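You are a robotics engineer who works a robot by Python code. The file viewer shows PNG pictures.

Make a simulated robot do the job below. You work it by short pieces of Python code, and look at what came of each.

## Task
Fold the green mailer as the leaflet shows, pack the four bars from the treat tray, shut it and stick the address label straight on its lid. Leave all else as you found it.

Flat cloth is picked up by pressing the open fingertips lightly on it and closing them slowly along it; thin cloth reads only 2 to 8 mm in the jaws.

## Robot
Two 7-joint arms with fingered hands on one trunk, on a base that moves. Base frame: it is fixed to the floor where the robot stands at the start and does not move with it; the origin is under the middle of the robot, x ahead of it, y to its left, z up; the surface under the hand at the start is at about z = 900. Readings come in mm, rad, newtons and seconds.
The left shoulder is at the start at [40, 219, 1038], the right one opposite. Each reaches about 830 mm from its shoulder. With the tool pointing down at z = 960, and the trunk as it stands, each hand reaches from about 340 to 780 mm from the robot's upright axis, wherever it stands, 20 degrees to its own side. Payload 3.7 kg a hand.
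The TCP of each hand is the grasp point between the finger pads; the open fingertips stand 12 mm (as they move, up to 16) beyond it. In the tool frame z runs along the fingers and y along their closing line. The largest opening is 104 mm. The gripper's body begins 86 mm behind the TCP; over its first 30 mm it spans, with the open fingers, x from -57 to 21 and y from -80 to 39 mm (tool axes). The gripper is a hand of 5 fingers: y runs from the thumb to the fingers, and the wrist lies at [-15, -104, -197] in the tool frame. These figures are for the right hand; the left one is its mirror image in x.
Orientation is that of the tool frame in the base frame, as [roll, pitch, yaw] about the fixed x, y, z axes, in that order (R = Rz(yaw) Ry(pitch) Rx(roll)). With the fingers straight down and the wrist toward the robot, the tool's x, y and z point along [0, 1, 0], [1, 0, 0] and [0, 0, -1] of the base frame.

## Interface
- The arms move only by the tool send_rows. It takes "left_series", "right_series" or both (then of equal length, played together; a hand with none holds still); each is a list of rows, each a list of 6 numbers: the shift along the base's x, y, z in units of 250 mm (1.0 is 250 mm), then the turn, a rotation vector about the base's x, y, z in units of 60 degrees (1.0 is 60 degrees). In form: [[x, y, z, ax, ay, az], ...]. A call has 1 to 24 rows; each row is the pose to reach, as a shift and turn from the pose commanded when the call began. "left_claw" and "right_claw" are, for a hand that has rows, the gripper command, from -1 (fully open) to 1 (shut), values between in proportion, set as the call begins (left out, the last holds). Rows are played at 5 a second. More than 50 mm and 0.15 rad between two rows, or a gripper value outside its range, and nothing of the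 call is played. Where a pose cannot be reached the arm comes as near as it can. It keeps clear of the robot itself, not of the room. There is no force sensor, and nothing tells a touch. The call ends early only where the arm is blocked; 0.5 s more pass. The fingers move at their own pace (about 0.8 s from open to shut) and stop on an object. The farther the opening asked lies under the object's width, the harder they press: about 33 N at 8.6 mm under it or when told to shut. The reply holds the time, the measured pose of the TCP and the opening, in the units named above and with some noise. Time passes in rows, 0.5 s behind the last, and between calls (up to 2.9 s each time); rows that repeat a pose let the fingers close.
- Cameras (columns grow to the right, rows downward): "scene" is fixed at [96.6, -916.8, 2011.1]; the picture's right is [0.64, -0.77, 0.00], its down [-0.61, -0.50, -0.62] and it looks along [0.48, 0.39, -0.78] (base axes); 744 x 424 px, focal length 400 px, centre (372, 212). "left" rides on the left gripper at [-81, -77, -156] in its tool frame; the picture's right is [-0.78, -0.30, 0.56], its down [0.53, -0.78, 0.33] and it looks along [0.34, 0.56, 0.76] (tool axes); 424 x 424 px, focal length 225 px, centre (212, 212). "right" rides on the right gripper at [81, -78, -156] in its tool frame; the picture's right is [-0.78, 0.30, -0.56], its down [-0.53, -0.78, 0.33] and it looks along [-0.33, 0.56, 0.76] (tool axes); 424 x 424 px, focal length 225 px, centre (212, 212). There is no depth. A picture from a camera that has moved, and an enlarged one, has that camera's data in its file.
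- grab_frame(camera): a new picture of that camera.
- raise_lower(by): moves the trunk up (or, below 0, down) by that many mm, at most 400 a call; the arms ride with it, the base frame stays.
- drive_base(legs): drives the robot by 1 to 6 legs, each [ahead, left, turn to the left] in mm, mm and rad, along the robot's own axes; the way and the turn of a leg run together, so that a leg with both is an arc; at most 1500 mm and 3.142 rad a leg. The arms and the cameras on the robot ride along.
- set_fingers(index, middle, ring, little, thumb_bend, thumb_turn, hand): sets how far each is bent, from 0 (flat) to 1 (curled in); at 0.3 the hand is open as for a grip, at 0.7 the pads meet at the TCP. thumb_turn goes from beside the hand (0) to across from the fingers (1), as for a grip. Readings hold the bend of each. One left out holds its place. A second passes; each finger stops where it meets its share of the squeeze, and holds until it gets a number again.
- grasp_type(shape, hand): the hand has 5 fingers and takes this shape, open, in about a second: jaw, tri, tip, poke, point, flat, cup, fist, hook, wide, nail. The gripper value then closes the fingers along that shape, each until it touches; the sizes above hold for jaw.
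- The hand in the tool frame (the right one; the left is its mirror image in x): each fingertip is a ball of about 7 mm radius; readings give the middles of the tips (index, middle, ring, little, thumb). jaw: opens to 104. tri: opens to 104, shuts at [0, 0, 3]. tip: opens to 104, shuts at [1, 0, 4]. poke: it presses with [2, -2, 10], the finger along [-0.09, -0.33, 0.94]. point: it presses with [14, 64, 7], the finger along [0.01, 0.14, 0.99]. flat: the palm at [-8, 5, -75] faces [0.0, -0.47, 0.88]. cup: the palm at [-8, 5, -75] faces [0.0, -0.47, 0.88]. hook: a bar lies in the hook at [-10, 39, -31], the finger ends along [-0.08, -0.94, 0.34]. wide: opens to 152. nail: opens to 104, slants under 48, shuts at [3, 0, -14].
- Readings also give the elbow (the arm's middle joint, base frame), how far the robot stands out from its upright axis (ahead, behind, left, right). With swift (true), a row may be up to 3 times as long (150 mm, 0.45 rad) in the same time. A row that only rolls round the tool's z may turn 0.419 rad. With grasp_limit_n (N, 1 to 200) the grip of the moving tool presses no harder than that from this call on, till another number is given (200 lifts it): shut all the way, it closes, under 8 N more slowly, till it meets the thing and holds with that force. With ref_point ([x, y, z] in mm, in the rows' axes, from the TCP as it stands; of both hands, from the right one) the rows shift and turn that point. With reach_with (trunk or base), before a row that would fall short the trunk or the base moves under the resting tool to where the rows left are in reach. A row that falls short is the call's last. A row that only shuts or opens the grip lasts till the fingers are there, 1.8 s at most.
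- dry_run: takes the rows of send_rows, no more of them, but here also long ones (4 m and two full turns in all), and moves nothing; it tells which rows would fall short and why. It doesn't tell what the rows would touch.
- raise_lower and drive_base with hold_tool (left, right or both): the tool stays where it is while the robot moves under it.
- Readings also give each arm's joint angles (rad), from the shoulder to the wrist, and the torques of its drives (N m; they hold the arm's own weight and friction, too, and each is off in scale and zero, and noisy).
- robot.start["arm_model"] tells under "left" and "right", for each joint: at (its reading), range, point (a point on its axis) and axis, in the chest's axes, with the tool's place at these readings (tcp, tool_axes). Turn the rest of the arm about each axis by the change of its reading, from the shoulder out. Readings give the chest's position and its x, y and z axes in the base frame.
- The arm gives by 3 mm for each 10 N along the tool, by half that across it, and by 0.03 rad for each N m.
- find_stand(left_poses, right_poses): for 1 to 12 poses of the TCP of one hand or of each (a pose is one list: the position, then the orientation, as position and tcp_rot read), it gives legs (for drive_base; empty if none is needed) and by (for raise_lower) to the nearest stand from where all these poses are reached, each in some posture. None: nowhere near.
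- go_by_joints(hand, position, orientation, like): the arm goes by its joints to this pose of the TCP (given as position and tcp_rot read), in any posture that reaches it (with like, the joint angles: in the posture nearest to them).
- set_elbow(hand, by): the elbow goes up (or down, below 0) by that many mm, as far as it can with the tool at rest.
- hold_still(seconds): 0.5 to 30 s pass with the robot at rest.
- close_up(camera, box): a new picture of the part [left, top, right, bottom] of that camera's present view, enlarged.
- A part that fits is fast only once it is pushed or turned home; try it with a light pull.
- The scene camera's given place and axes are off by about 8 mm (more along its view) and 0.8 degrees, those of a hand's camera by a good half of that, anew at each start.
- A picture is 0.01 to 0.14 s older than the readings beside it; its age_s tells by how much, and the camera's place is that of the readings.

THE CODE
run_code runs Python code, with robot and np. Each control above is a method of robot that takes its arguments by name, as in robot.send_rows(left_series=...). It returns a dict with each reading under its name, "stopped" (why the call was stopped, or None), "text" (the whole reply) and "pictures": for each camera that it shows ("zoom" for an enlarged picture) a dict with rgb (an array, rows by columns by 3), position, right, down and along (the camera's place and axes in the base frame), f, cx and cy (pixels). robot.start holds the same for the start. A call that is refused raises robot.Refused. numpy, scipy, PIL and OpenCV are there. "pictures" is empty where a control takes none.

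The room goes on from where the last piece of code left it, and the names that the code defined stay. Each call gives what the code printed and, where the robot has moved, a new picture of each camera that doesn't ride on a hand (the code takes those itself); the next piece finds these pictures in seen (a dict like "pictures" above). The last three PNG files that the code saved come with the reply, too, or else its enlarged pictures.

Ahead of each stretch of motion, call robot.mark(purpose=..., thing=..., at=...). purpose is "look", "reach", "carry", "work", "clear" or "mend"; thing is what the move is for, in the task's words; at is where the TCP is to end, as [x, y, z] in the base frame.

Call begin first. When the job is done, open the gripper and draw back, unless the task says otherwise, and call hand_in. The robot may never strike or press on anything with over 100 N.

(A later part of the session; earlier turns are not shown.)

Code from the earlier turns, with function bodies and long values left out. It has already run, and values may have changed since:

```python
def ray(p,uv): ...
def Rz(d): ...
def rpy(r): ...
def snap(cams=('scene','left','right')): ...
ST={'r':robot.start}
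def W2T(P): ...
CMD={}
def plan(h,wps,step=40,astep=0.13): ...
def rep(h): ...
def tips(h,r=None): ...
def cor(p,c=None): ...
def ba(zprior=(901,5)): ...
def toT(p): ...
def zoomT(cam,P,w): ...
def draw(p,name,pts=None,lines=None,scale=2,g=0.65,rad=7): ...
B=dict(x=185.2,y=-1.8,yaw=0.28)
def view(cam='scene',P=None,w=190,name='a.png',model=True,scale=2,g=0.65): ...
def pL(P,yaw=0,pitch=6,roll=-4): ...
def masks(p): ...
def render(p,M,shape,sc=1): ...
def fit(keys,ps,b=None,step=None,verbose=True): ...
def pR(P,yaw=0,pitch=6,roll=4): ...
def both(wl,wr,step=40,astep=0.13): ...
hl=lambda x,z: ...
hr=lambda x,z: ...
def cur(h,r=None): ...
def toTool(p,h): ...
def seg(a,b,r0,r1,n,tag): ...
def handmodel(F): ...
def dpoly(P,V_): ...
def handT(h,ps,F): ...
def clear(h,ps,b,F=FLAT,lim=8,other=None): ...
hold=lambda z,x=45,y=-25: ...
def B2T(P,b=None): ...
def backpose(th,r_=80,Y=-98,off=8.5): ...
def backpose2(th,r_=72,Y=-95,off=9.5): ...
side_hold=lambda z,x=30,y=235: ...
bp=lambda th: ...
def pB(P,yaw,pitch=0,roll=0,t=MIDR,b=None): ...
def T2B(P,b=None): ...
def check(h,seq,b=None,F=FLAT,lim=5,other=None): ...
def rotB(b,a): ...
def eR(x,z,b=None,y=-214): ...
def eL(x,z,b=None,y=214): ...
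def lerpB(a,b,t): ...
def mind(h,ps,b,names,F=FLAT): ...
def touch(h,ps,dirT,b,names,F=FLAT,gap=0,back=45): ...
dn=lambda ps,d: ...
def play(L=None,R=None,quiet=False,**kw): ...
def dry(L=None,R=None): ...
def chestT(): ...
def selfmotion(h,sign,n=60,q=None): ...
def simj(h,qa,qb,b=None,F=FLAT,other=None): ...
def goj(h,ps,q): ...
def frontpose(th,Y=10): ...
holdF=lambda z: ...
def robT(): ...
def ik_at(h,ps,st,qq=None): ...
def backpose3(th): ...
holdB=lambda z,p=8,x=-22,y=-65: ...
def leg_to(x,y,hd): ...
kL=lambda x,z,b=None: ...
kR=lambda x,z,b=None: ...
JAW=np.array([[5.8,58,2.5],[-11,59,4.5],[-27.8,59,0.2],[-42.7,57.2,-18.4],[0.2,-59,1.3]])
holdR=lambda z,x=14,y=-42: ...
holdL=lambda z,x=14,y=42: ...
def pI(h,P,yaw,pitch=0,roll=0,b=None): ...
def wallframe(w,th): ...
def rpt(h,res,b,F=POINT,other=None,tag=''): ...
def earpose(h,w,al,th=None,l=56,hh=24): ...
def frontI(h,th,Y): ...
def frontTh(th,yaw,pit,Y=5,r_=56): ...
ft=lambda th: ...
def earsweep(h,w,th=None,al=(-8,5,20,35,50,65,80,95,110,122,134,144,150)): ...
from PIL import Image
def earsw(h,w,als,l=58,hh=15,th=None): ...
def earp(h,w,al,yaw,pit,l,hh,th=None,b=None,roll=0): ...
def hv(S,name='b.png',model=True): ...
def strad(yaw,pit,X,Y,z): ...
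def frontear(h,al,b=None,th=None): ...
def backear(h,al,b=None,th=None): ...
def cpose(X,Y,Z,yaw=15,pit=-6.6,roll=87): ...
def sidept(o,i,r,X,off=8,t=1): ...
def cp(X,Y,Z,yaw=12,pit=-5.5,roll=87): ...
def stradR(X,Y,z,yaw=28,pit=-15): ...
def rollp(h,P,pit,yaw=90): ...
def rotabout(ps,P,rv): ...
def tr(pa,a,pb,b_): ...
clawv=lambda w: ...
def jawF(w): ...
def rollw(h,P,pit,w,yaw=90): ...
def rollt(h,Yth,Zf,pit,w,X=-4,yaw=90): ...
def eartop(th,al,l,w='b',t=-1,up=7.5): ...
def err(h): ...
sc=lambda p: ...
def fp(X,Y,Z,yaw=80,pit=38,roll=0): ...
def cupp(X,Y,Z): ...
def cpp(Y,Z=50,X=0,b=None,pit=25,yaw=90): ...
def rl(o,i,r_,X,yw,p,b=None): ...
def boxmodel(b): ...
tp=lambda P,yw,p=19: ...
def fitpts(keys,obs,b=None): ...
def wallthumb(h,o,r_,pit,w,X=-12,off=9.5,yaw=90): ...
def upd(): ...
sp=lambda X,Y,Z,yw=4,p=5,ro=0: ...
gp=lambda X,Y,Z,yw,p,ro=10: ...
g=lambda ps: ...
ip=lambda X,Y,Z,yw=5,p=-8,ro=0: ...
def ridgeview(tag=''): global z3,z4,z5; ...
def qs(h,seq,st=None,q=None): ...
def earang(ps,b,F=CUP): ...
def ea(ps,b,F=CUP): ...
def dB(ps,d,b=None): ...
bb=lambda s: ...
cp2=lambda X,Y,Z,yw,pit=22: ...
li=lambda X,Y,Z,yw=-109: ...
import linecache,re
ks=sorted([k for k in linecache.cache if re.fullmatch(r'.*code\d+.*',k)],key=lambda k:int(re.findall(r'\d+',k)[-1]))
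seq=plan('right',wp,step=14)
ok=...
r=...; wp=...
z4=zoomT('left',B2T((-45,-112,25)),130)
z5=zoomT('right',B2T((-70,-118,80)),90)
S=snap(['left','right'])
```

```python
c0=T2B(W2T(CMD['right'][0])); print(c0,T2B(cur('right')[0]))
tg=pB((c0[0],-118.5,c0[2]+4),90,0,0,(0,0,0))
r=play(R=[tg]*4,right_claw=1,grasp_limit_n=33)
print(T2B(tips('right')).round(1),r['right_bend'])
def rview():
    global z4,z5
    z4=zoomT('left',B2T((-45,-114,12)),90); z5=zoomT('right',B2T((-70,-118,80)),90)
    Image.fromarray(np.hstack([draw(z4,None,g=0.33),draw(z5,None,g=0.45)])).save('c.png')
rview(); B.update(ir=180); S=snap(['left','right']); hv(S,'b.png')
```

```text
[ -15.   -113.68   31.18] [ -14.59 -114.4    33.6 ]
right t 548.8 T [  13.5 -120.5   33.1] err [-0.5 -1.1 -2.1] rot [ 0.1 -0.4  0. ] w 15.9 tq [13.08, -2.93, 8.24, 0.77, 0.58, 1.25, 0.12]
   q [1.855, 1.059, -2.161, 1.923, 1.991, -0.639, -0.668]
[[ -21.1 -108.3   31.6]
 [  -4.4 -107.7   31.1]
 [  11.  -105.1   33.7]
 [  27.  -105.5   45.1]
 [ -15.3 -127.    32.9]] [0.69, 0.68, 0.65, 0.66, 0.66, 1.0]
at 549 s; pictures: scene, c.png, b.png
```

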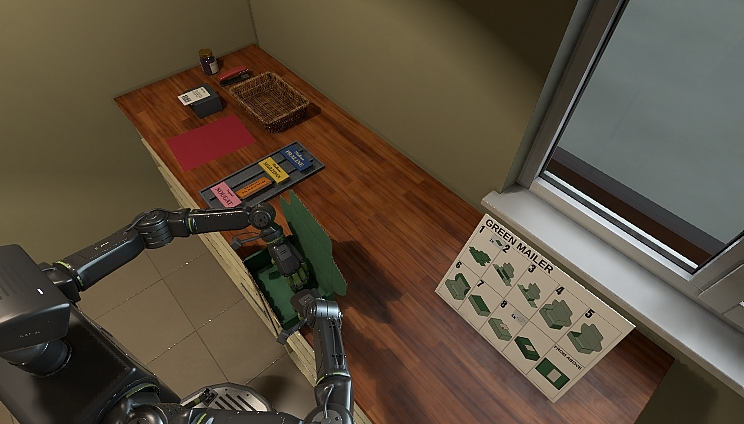

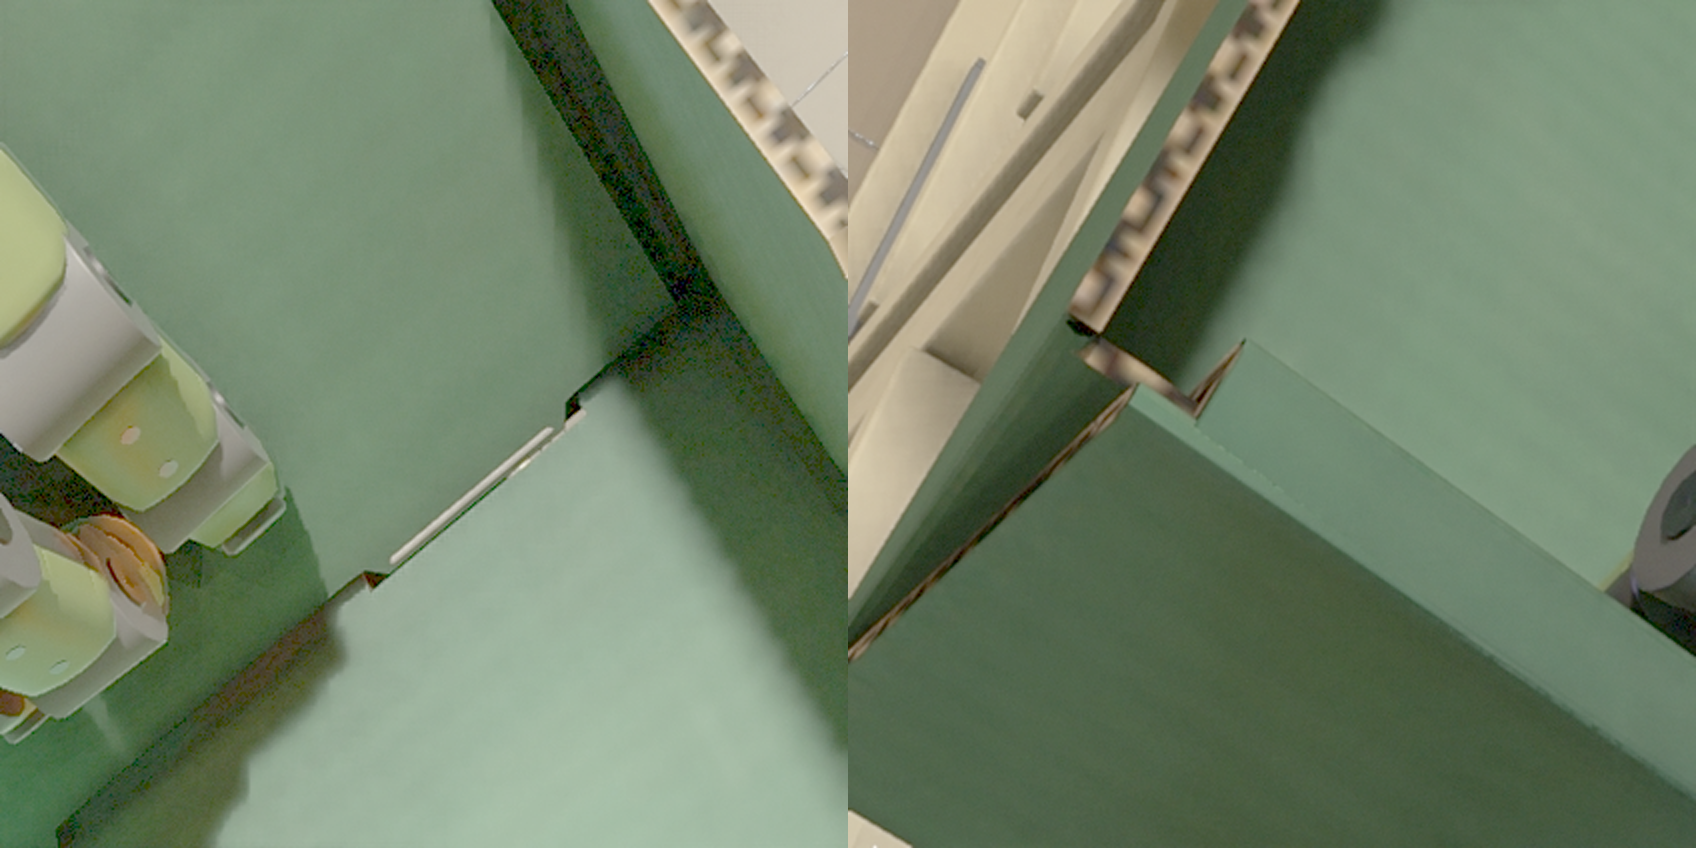

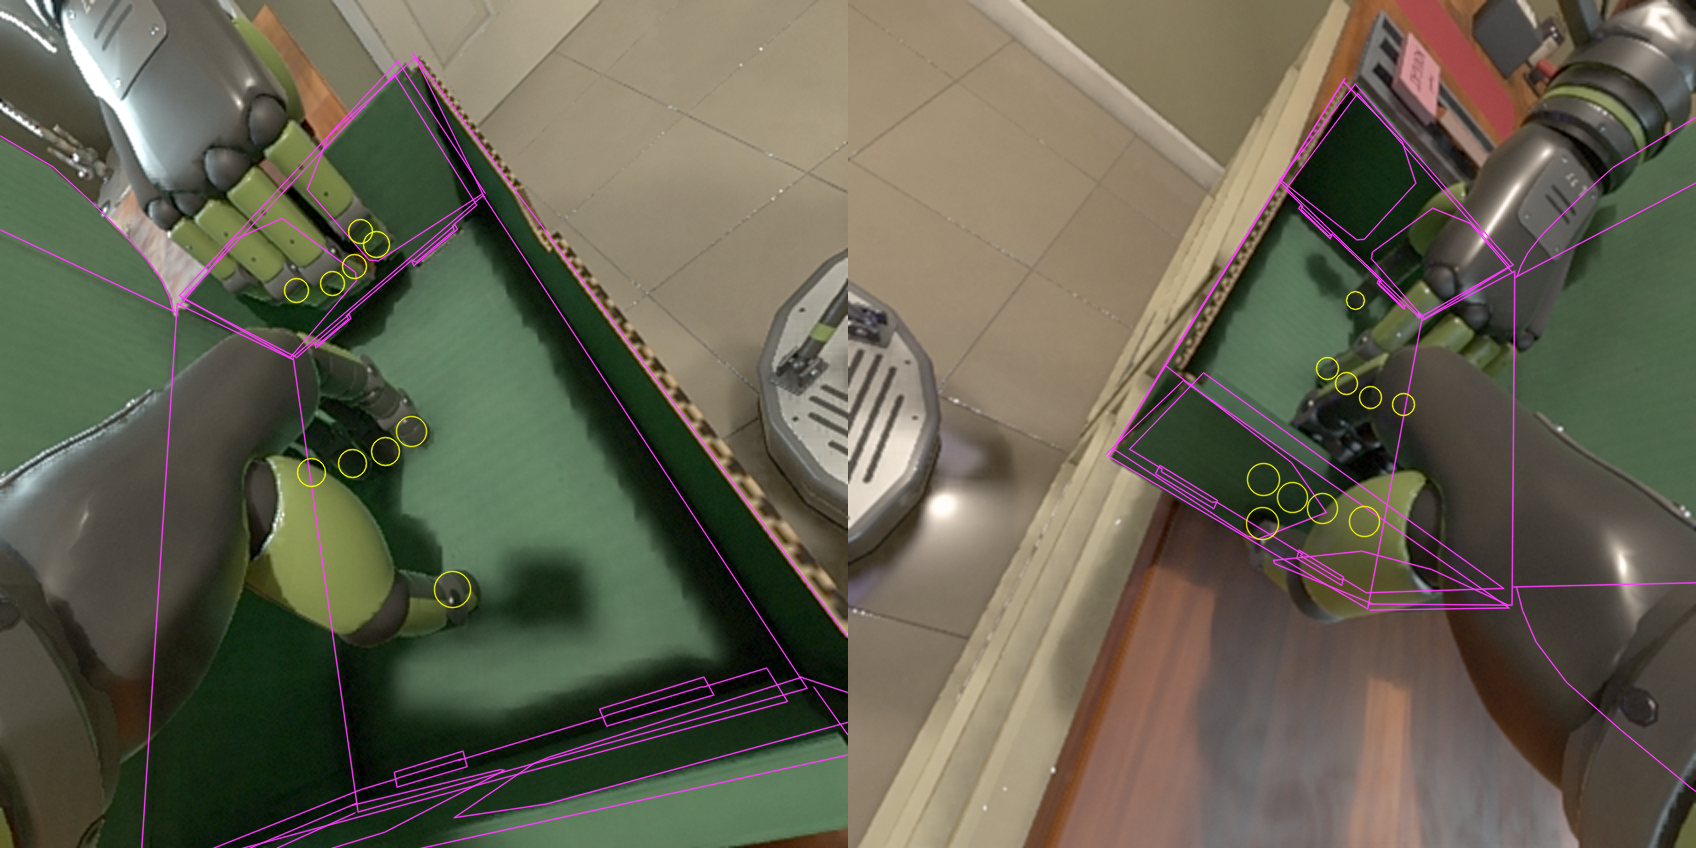

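```python
c_=CMD['right']
r=play(R=[dB(c_,(0,-0.5,-5)),dB(c_,(0,-1,-10)),dB(c_,(0,-1,-15))])
print(T2B(tips('right')).round(1),r['right_bend'])
rview()
```

```text
right t 549.6 T [  12.2 -119.2   31.9] err [-1.7  1.2 11.7] rot [ 0.6 -0.9  0.2] w 12.4 tq [3.84, -4.11, 0.39, -0.7, -0.74, 0.81, -0.08]
   q [1.834, 1.061, -2.147, 1.915, 1.993, -0.628, -0.686]
[[ -17.6 -108.4   30. ]
 [  -6.3 -107.9   30.2]
 [  10.2 -106.2   33.7]
 [  25.9 -106.3   44.4]
 [ -16.  -125.7   30.8]] [0.7, 0.69, 0.68, 0.69, 0.67, 1.0]
at 550 s; pictures: scene, c.png
```

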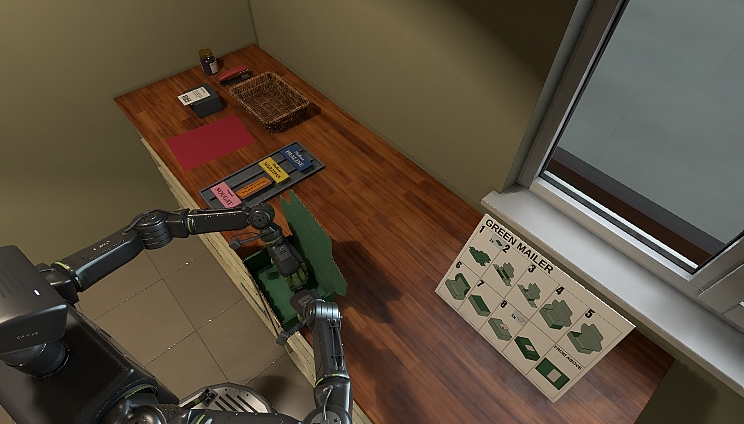

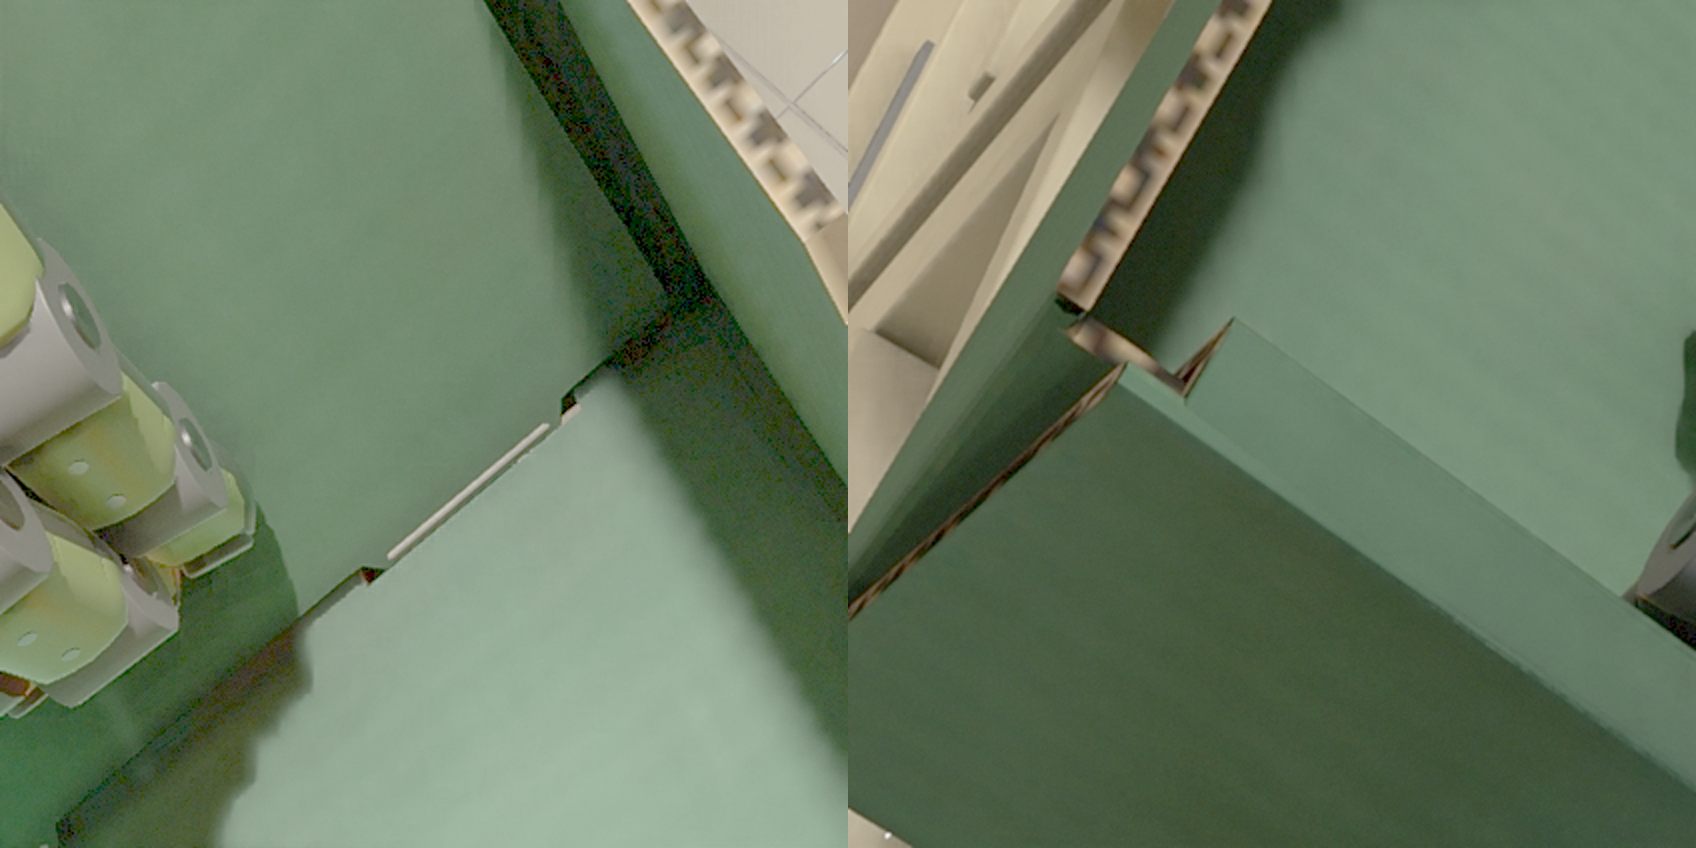

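```python
RF=np.array(ST['r']['right_fingertips']); othR=((np.array(ST['r']['right_position']),rpy(ST['r']['right_tcp_rot'])),RF)
IJ=np.array([-6,59,3.])
ipl=lambda X,Y,Z,yw=-10,p=8,ro=0:pB((X,Y,Z),yw,p,ro,IJ)
wl=[holdL(30,10,28),holdL(85,0,24),pB((-28,0,116),-62,3,0,(0,0,0)),ipl(-52,-80,112,-32,6),ipl(-58,-114,104)]
Ls=plan('left',wl,step=40)
for i,ps in enumerate(Ls):
    c=clear('left',ps,B,JAW,8,other=othR)
    if c: print(i,c)
print(clear('left',ipl(-58,-117,88),B,JAW,10,other=othR),qs('left',[wl[-1]]))
dry(L=Ls)
zl=zoomT('left',B2T((-70,-118,80)),90); Image.fromarray(np.hstack([draw(zl,None,g=0.45),draw(z5,None,g=0.45)])).save('c.png')
```

```text
0 {'il': ('thumb', 7.1)}
4 {'other': ('index', 'middle', 22.0)}
5 {'other': ('index', 'middle', 18.5)}
6 {'other': ('index', 'middle', 15.7)}
7 {'other': ('index', 'middle', 9.5)}
8 {'other': ('index', 'middle', 7.3)}
9 {'other': ('index', 'index', 4.0)}
10 {'other': ('index', 'index', 3.5)}
11 {'other': ('index', 'index', 8.8)}
12 {'other': ('middle', 'index', 5.2)}
13 {'other': ('middle', 'index', 3.9)}
14 {'other': ('middle', 'palm', 6.1)}
{'efr': ('index', 3.7), 'or': ('index', 2.5), 'ir': ('index', 0.3), 'other': ('middle', 'palm', 7.5)} [([1.3, 0.01, -1.46, 2.05, 0.6, -1.67, 1.36], np.float64(0.0))]
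every row is in reach
at 550 s; pictures: scene, c.png
```

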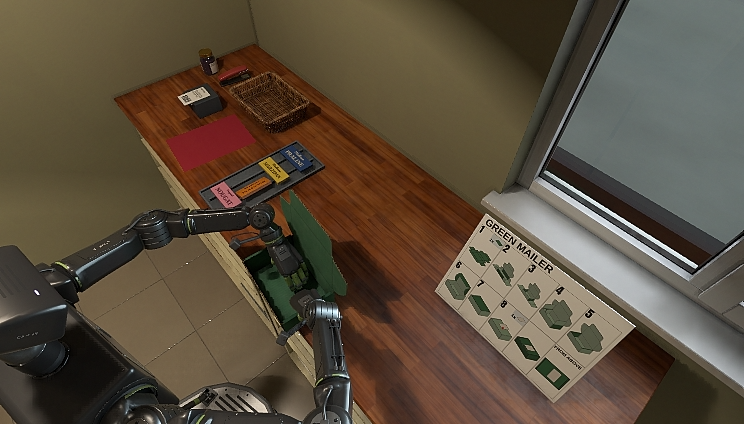

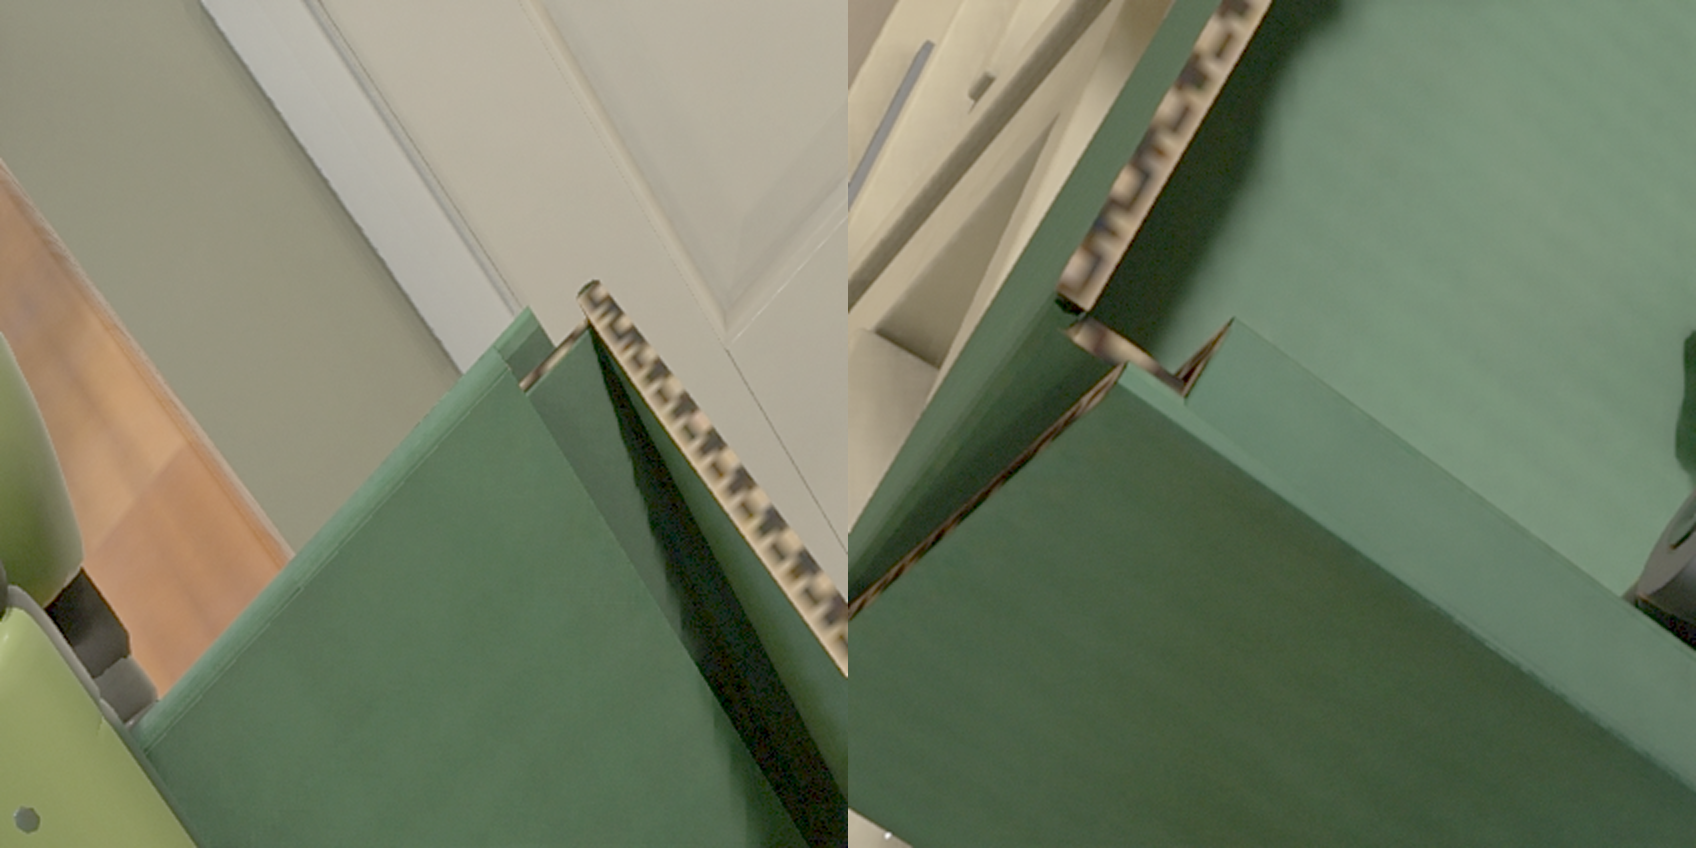

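```python
print(tr(zl,(512,368),z5,(385,318)),tr(zl,(498,350),z5,(338,399)),tr(zl,(528,306),z5,(278,364)))
wl=[holdL(30,9,30),holdL(84,-4,30),pB((-42,24,118),-68,4,0,(0,0,0)),ipl(-66,-52,116,-38,8),ipl(-70,-100,110,-16,10),ipl(-63,-117,100,-8,10)]
Ls=plan('left',wl,step=40)
for i,ps in enumerate(Ls):
    c=clear('left',ps,B,JAW,8,other=othR)
    if c: print(i,c)
print(clear('left',ipl(-63,-117,88,-8,10),B,JAW,10,other=othR),qs('left',[wl[-1]]))
dry(L=Ls)
```

```text
(array([ -77.2, -113.1,   79.9]), [1.7, 1.7]) (array([ -77.1, -119.9,   79.1]), [1.6, 1.6]) (array([ -81.3, -120.6,   79.5]), [1.4, 1.4])
0 {'il': ('thumb', 5.1)}
12 {'other': ('middle', 'index', 21.2)}
13 {'other': ('middle', 'index', 19.1)}
14 {'other': ('middle', 'palm', 14.8)}
15 {'other': ('middle', 'palm', 12.4)}
{'efr': ('index', 3.6), 'or': ('index', 2.4), 'ir': ('index', 0.2), 'other': ('middle', 'palm', 13.9)} [([1.23, -0.02, -1.46, 2.07, 0.49, -1.73, 1.37], np.float64(0.1))]
every row is in reach
at 550 s; pictures: scene
```

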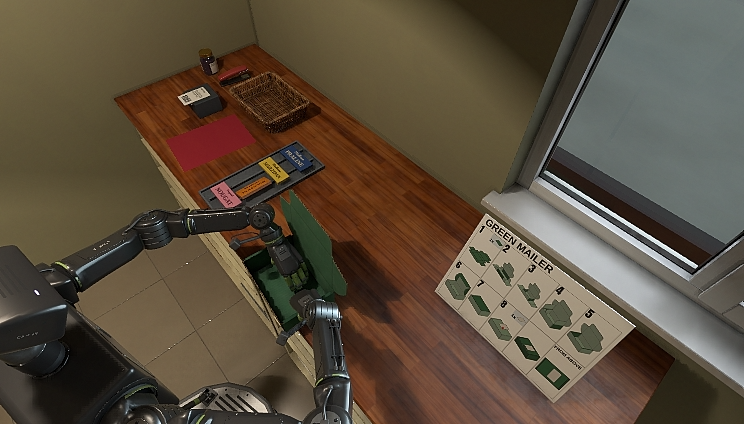

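```python
print(tr(zl,(498,350),z5,(385,318)))
wl=[holdL(30,9,24),holdL(84,-4,24),pB((-42,24,118),-68,4,0,(0,0,0)),ipl(-66,-52,116,-38,8),ipl(-70,-98,110,-16,10),ipl(-62,-115,99,-8,10)]
Ls=plan('left',wl,step=40)
robot.mark(purpose='reach',thing='ridge of the right side wall',at=list(map(float,wl[-1][0])))
r=play(L=Ls,left_claw=-1); rep('right')
print(T2B(tips('left')).round(1),r['left_fingertips'])
def rview2():
    global z4,z5
    z4=zoomT('left',B2T((-68,-116,84)),80); z5=zoomT('right',B2T((-68,-116,84)),100)
    Image.fromarray(np.hstack([draw(z4,None,g=0.45,pts=tips('left')[:1]),draw(z5,None,g=0.45,pts=tips('left')[:1])])).save('c.png')
rview2(); S=snap(['left','right']); hv(S,'b.png')
```

```text
(array([ -77.2, -114.2,   81.3]), [1.5, 1.5])
left t 553.9 T [-89.1 -91.7  93.8] err [-1.1 -0.2  2.1] rot [ 0.6 -0.6  0. ] w 98.0 tq [11.57, -0.51, 6.09, 1.71, -0.81, 0.11, 0.11]
   q [1.335, -0.023, -1.513, 2.082, 0.555, -1.712, 1.457]
right t 553.9 T [  11.4 -118.5   31.1] err [-2.5  1.9 10.9] rot [ 0.4 -0.7  0.6] w 12.0 tq [3.76, -3.46, 0.07, -0.97, -0.89, 0.57, -0.05]
[[ -65.5 -115.2  100.1]
 [ -60.8  -99.2  101. ]
 [ -58.5  -81.5  104.7]
 [ -64.4  -67.1  122. ]
 [-177.5  -93.    80.6]] [[-6.2, 56.4, 3.9], [10.3, 59.0, 3.7], [28.2, 59.4, 0.2], [41.8, 54.8, -18.0], [0.0, -59.2, 2.5]]
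at 558 s; pictures: scene, c.png, b.png
```

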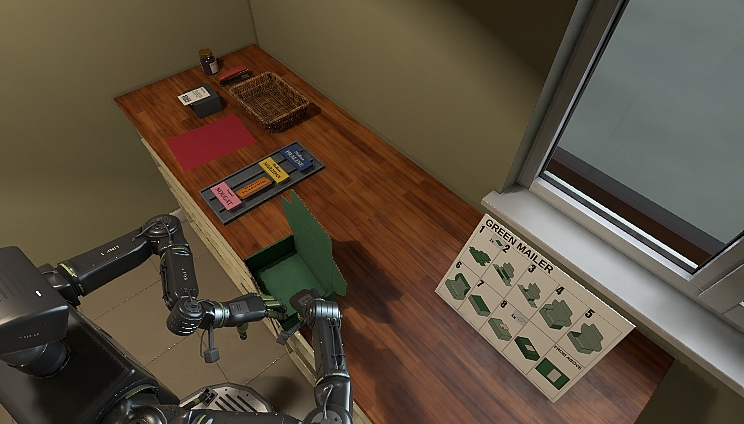

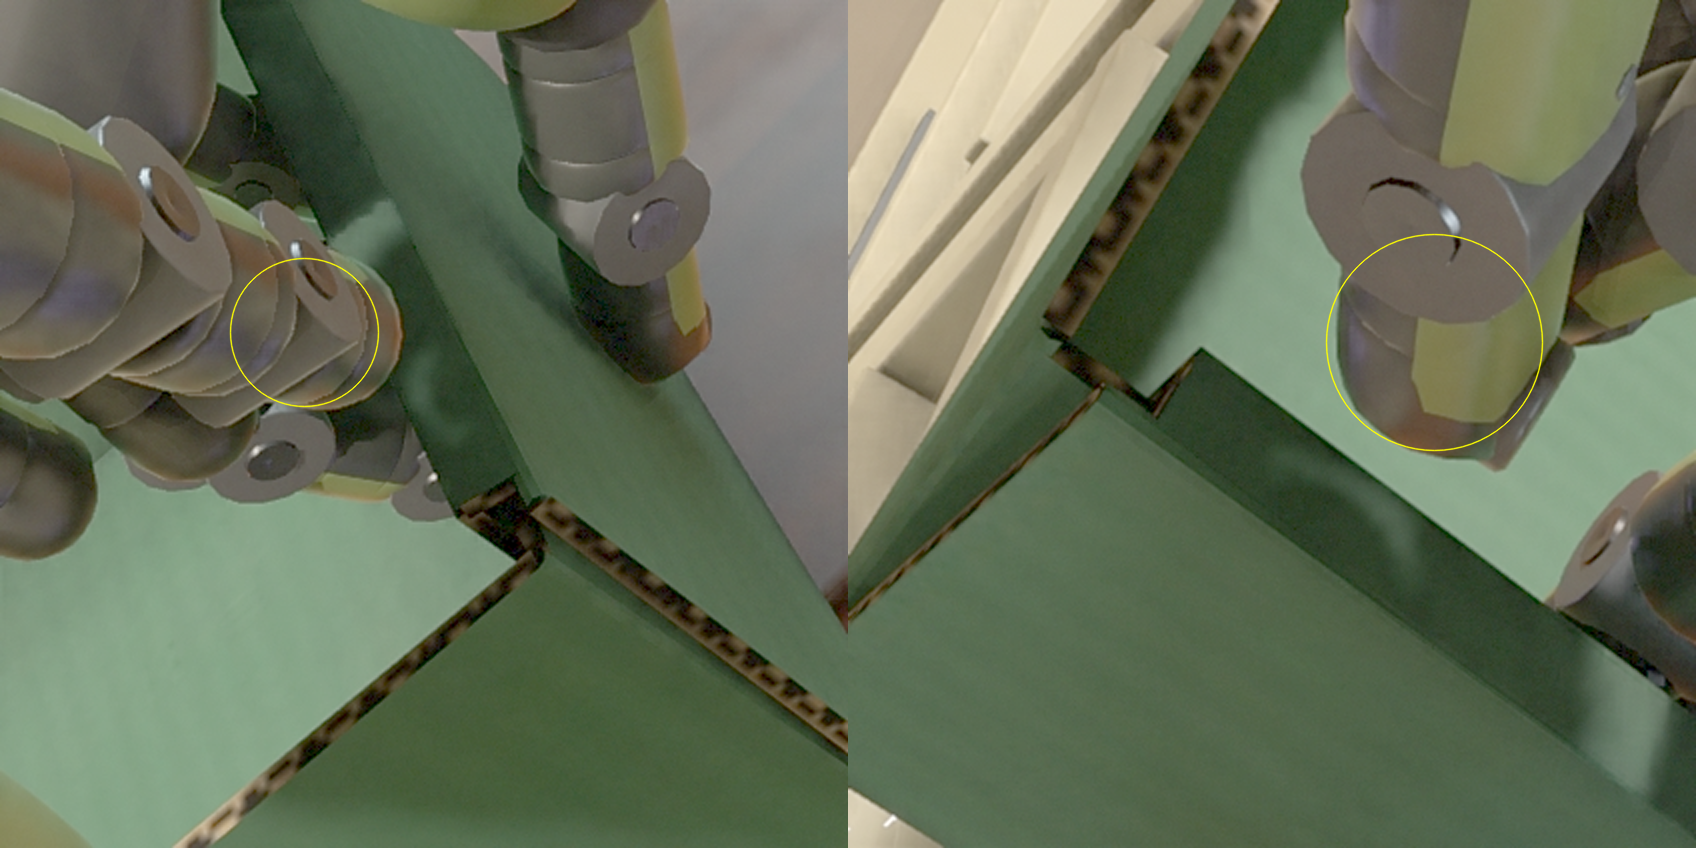

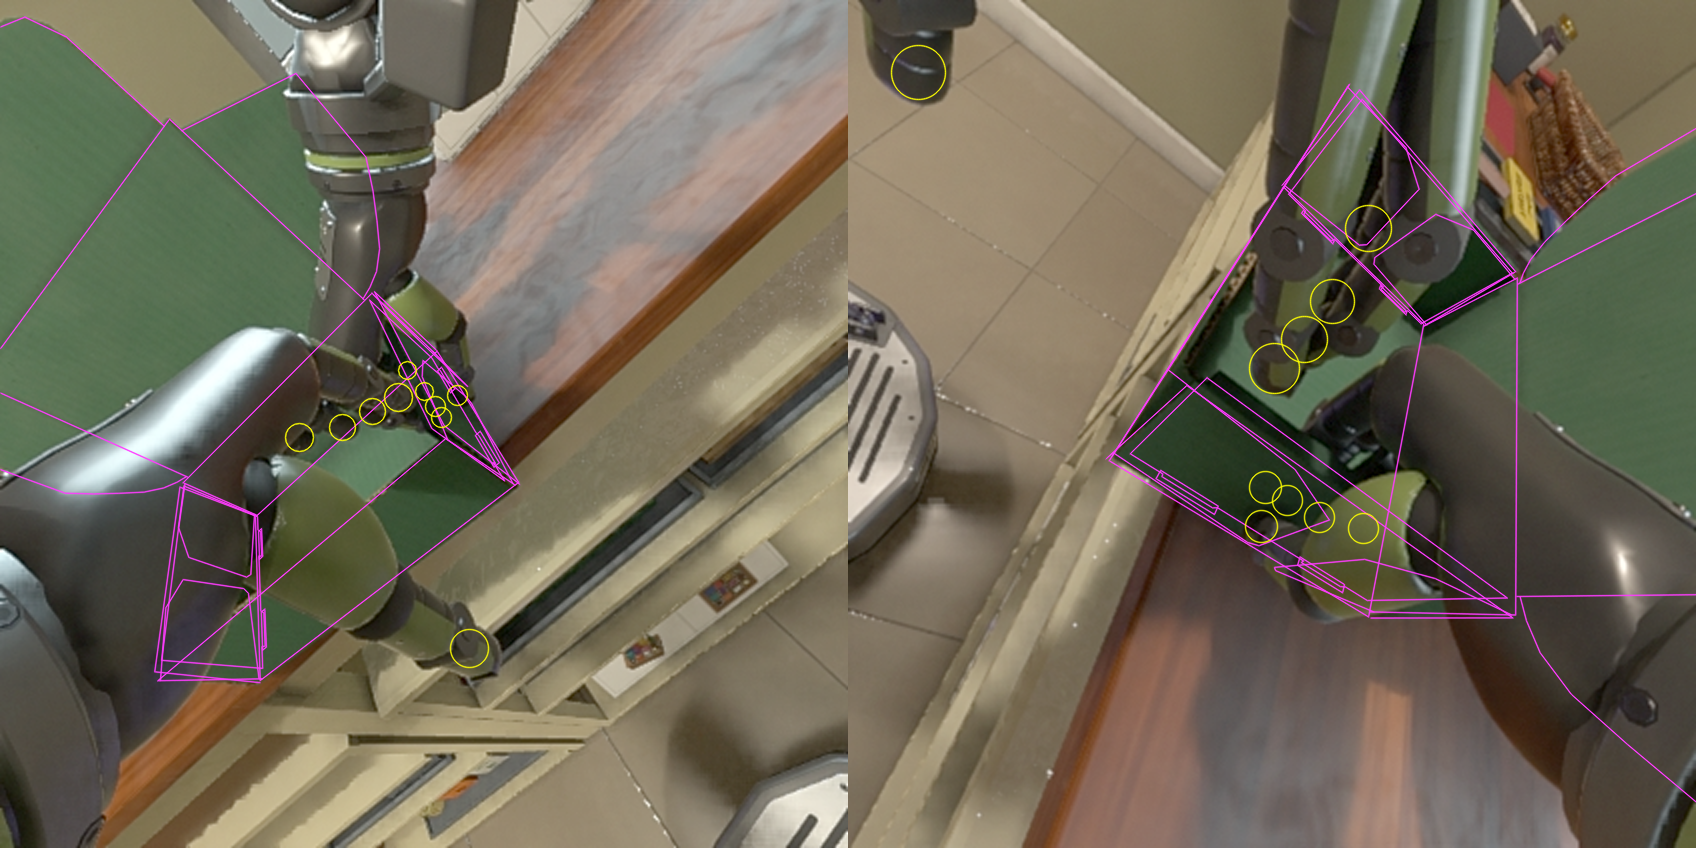

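```python
print('inner',tr(z4,(457,514),z5,(352,348)),'outer',tr(z4,(514,477),z5,(312,417)),'tip',tr(z4,(329,336),z5,(592,356)))
for X,yw,p in ((-54,-8,10),(-52,0,14),(-50,4,16),(-48,4,18)):
    ps=ipl(X,-116,86,yw,p); print(X,yw,p,B2T((X,-116,0)).round(),clear('left',ps,B,JAW,10,other=othR),qs('left',[ps]))
```

```text
inner (array([ -74.7, -112.2,   79.5]), [1.2, 1.2]) outer (array([ -74.6, -118.5,   78.3]), [1.3, 1.3]) tip (array([ -64.8, -115.6,   98.4]), [1.1, 1.1])
-54 -8 10 [ -25. -113.    0.] {'efr': ('index', 2.8), 'or': ('index', 1.7), 'ir': ('index', -1.7), 'other': ('middle', 'palm', 5.3)} [([1.31, -0.0, -1.54, 2.04, 0.53, -1.65, 1.45], np.float64(0.0))]
-52 0 14 [ -23. -113.    0.] {'efr': ('index', 2.7), 'or': ('index', 1.5), 'ir': ('index', -1.8), 'other': ('middle', 'palm', 7.4)} [([1.29, -0.09, -1.6, 2.01, 0.42, -1.78, 1.59], np.float64(0.0))]
-50 4 16 [ -21. -113.    0.] {'efr': ('index', 2.7), 'or': ('index', 1.5), 'ir': ('index', -1.9), 'other': ('middle', 'palm', 7.4)} [([1.28, -0.14, -1.62, 1.98, 0.38, -1.84, 1.65], np.float64(0.2))]
-48 4 18 [ -19. -114.    0.] {'efr': ('index', 2.7), 'or': ('index', 1.4), 'ir': ('index', -1.9), 'other': ('middle', 'palm', 6.3)} [([1.28, -0.14, -1.65, 1.98, 0.33, -1.84, 1.66], np.float64(0.0))]
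at 558 s; pictures: none, as the robot has not moved
```

```python
IJ=np.array([-6.2,56.4,3.9]); cR=CMD['right']
lp=lambda Z,Y=-113.8:ipl(-48,Y,Z,4,17)
robot.mark(purpose='work',thing='right side wall (press its tabs home)',at=list(map(float,lp(66)[0])))
r=play(L=plan('left',[lp(95),lp(86),lp(79)],step=12))
print(T2B(tips('left')).round(1)[:2],r['left_bend'])
rview2()
```

```text
left t 559.2 T [ -74.6 -103.7   71.3] err [-1.3 -0.   5.1] rot [ 0.6 -1.5 -0.1] w 98.2 tq [9.77, -1.05, 4.03, 1.04, -0.08, -0.29, 0.13]
   q [1.292, -0.145, -1.656, 1.981, 0.34, -1.847, 1.67]
[[ -48.7 -113.8   86.3]
 [ -48.4  -97.7   86.6]] [0.3, 0.3, 0.3, 0.33, 0.33, 0.98]
at 559 s; pictures: scene, c.png
```

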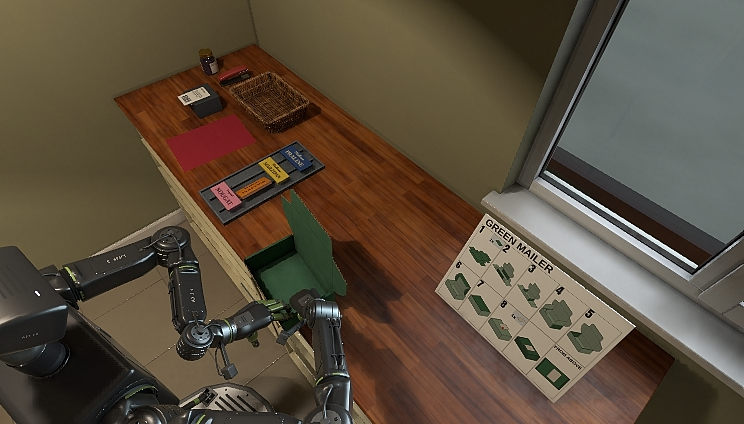

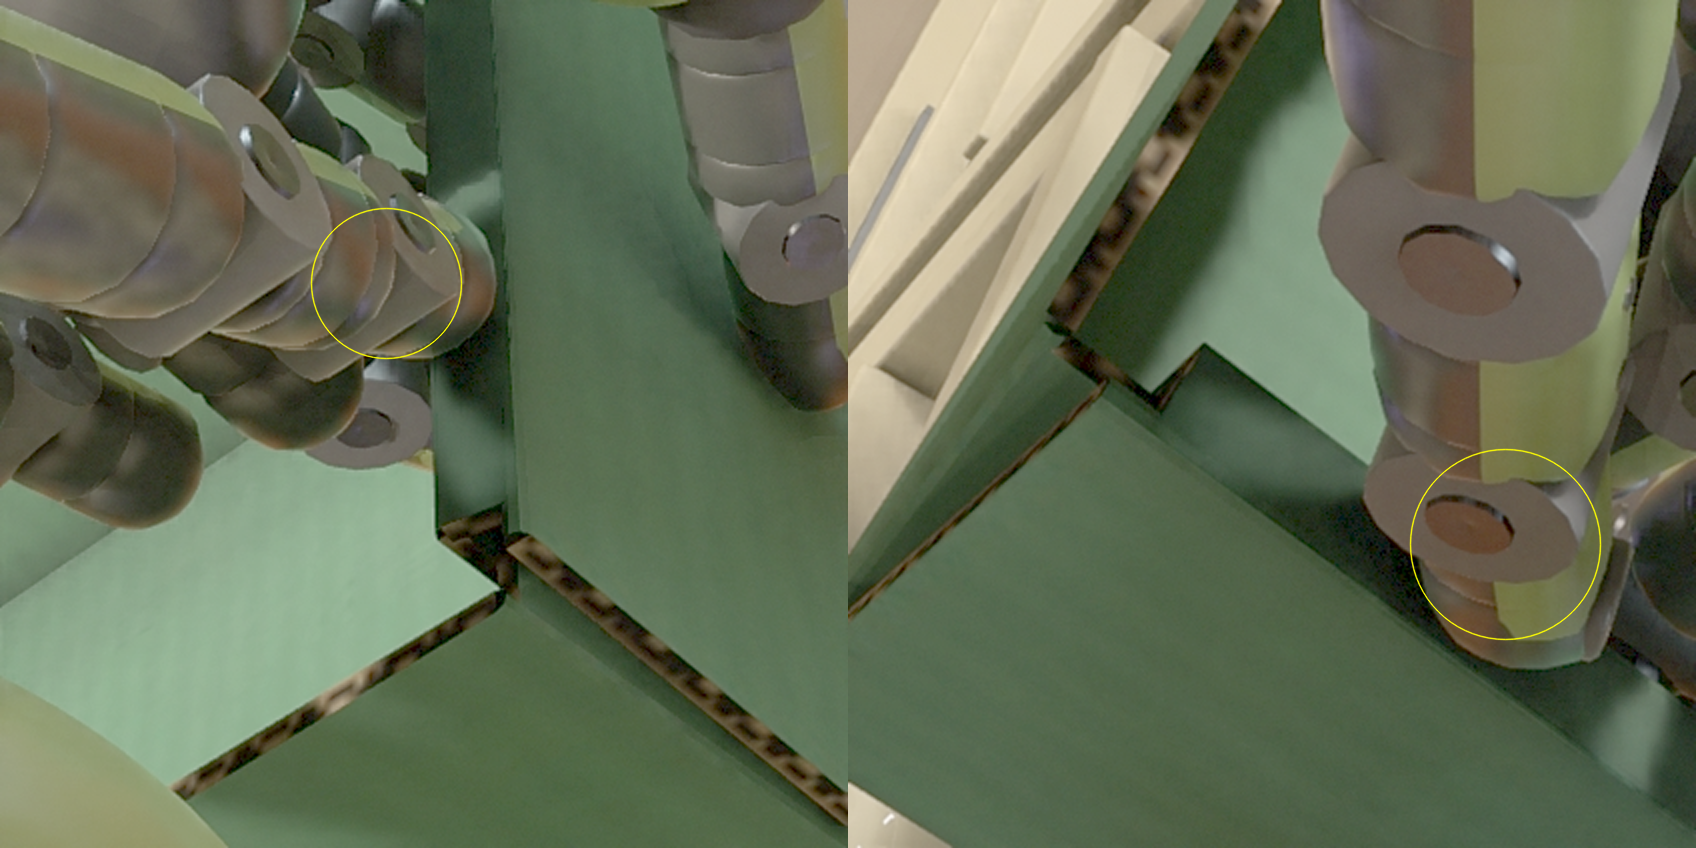

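```python
z4a,z5a=z4,z5
r=play(L=[lp(75,-113.2),lp(70,-113),lp(66,-113),lp(64,-113)],R=[dn(cR,(0,0,2)),dn(cR,(0,0,4)),dn(cR,(0,0,6)),dn(cR,(0,0,6))],right_claw=1,grasp_limit_n=12)
print(T2B(tips('left')).round(1)[:2],r['left_bend'],r['right_bend'])
rview2()
```

```text
left t 560.5 T [ -73.5 -105.    63.3] err [-0.3 -2.2 12.1] rot [ 0.  -3.1 -0.2] w 98.9 tq [6.34, 1.5, 0.58, -1.13, 1.84, -0.49, -0.09]
   q [1.237, -0.138, -1.663, 1.986, 0.251, -1.852, 1.644]
right t 560.5 T [  12.3 -118.5   31.1] err [-1.6  1.9  4.9] rot [ 0.1 -0.7  0.3] w 12.0 tq [7.57, -2.56, 2.73, 0.76, 0.03, -0.31, 0.17]
   q [1.861, 1.051, -2.164, 1.913, 2.004, -0.637, -0.681]
[[ -41.8 -115.8   85.7]
 [ -47.6  -98.8   80.2]] [0.25, 0.3, 0.3, 0.33, 0.33, 0.97] [0.68, 0.68, 0.67, 0.69, 0.67, 1.0]
at 560 s; pictures: scene, c.png
```

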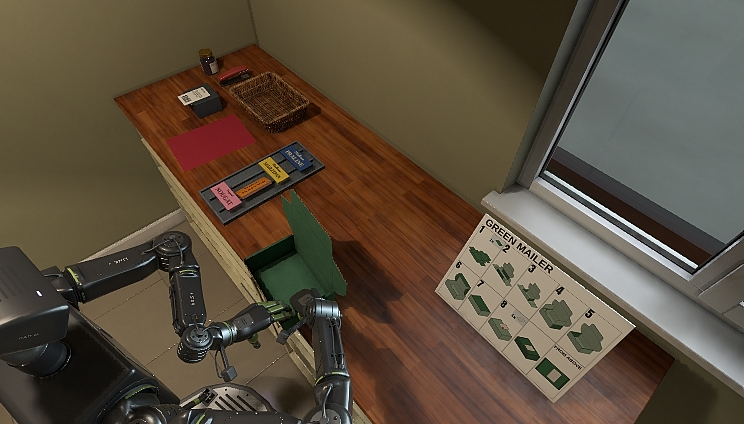

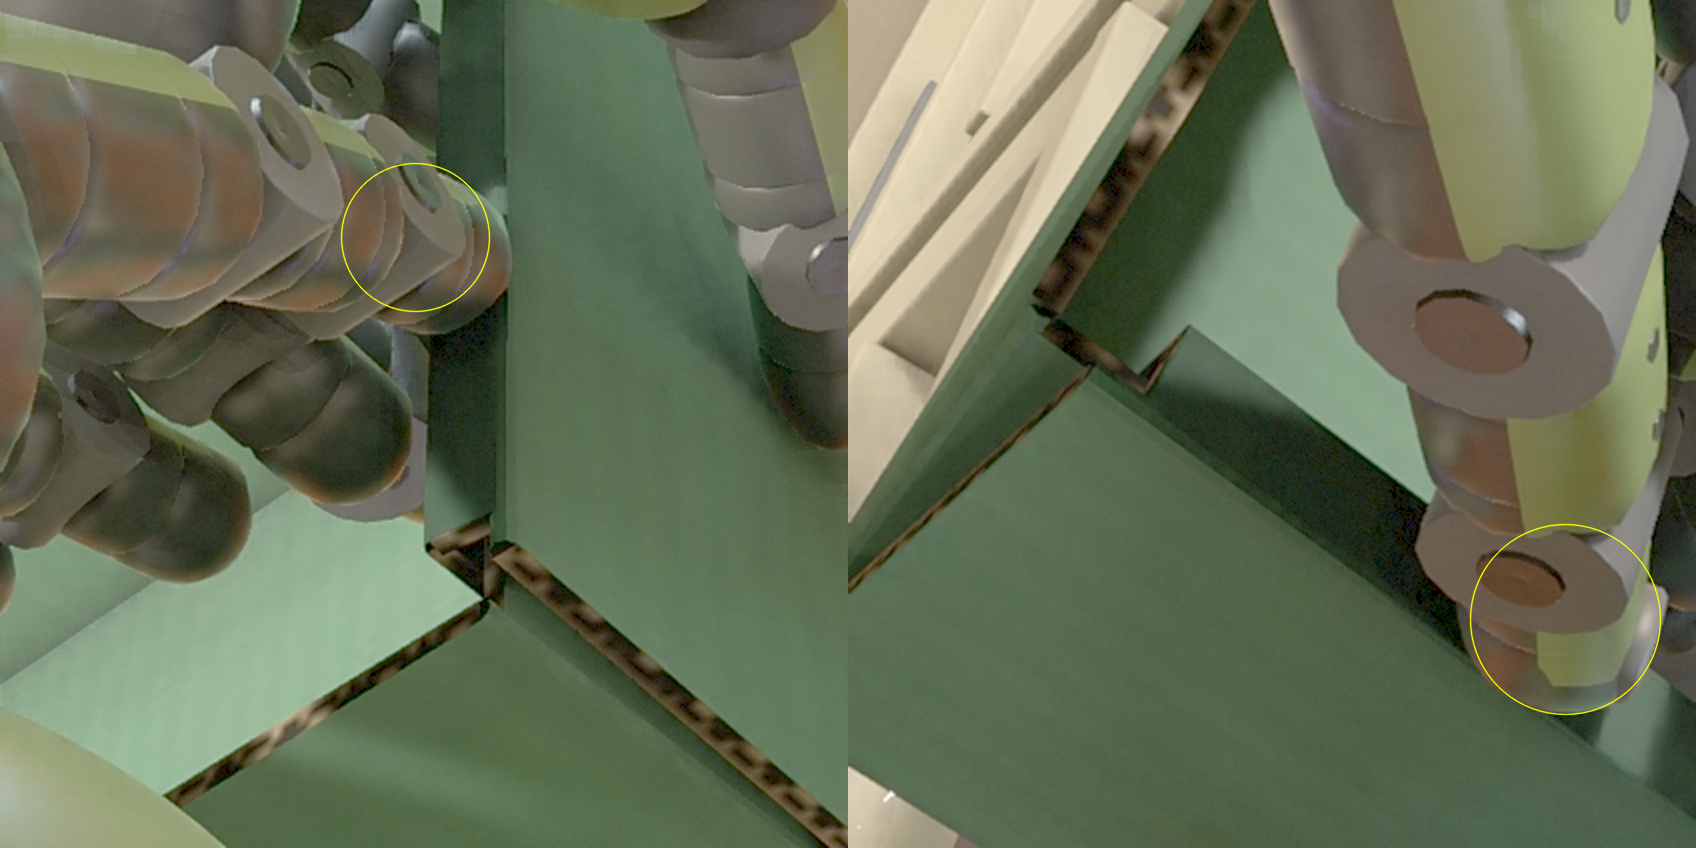

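```python
def onX(p,uv2,X):
    o=T2B(p['position']); d=ray(p,np.array(uv2)/2)@Rz(B['yaw']); return (o+d*(X-o[0])/d[0])
def tilt(p,a,b_,X=-74.7):
    A,C=onX(p,a,X),onX(p,b_,X); return A.round(1),C.round(1),round(np.degrees(np.arctan2(A[2]-C[2],abs(A[1]-C[1]))),1)
print('now   L',tilt(z4,(427,542),(490,515)),' R',tilt(z5,(1189-848,325),(1147-848,394)),tr(z4,(427,542),z5,(341,325)),tr(z4,(490,515),z5,(299,394)))
print('first L',tilt(z4a,(437,531),(503,504)),' R',tilt(z5a,(1204-848,343),(1160-848,413)),tr(z4a,(437,531),z5a,(356,343)),tr(z4a,(503,504),z5a,(312,413)))
zz=zoomT('left',B2T((-74,-116,78)),71); draw(zz,'a.png',scale=3,g=0.35)
z3=zoomT('scene',B2T((0,100,20)),124); draw(z3,'c.png',g=0.36)
```

```text
now   L (array([ -74.7, -111.2,   78.1]), array([ -74.7, -117.3,   76.9]), np.float64(10.9))  R (array([ -74.7, -107.2,   76.2]), array([ -74.7, -113.7,   74.9]), np.float64(11.2)) (array([ -75.4, -110.8,   79.1]), [1.0, 1.0]) (array([ -75.4, -116.9,   77.9]), [0.9, 0.9])
first L (array([ -74.7, -112.6,   78.4]), array([ -74.7, -118.9,   77.1]), np.float64(12.1))  R (array([ -74.7, -112.8,   82.7]), array([ -74.7, -118.8,   81. ]), np.float64(15.3)) (array([ -73.9, -111.1,   78.6]), [1.2, 1.2]) (array([ -73.9, -117.5,   77.2]), [1.2, 1.2])
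at 560 s; pictures: a.png, c.png
```

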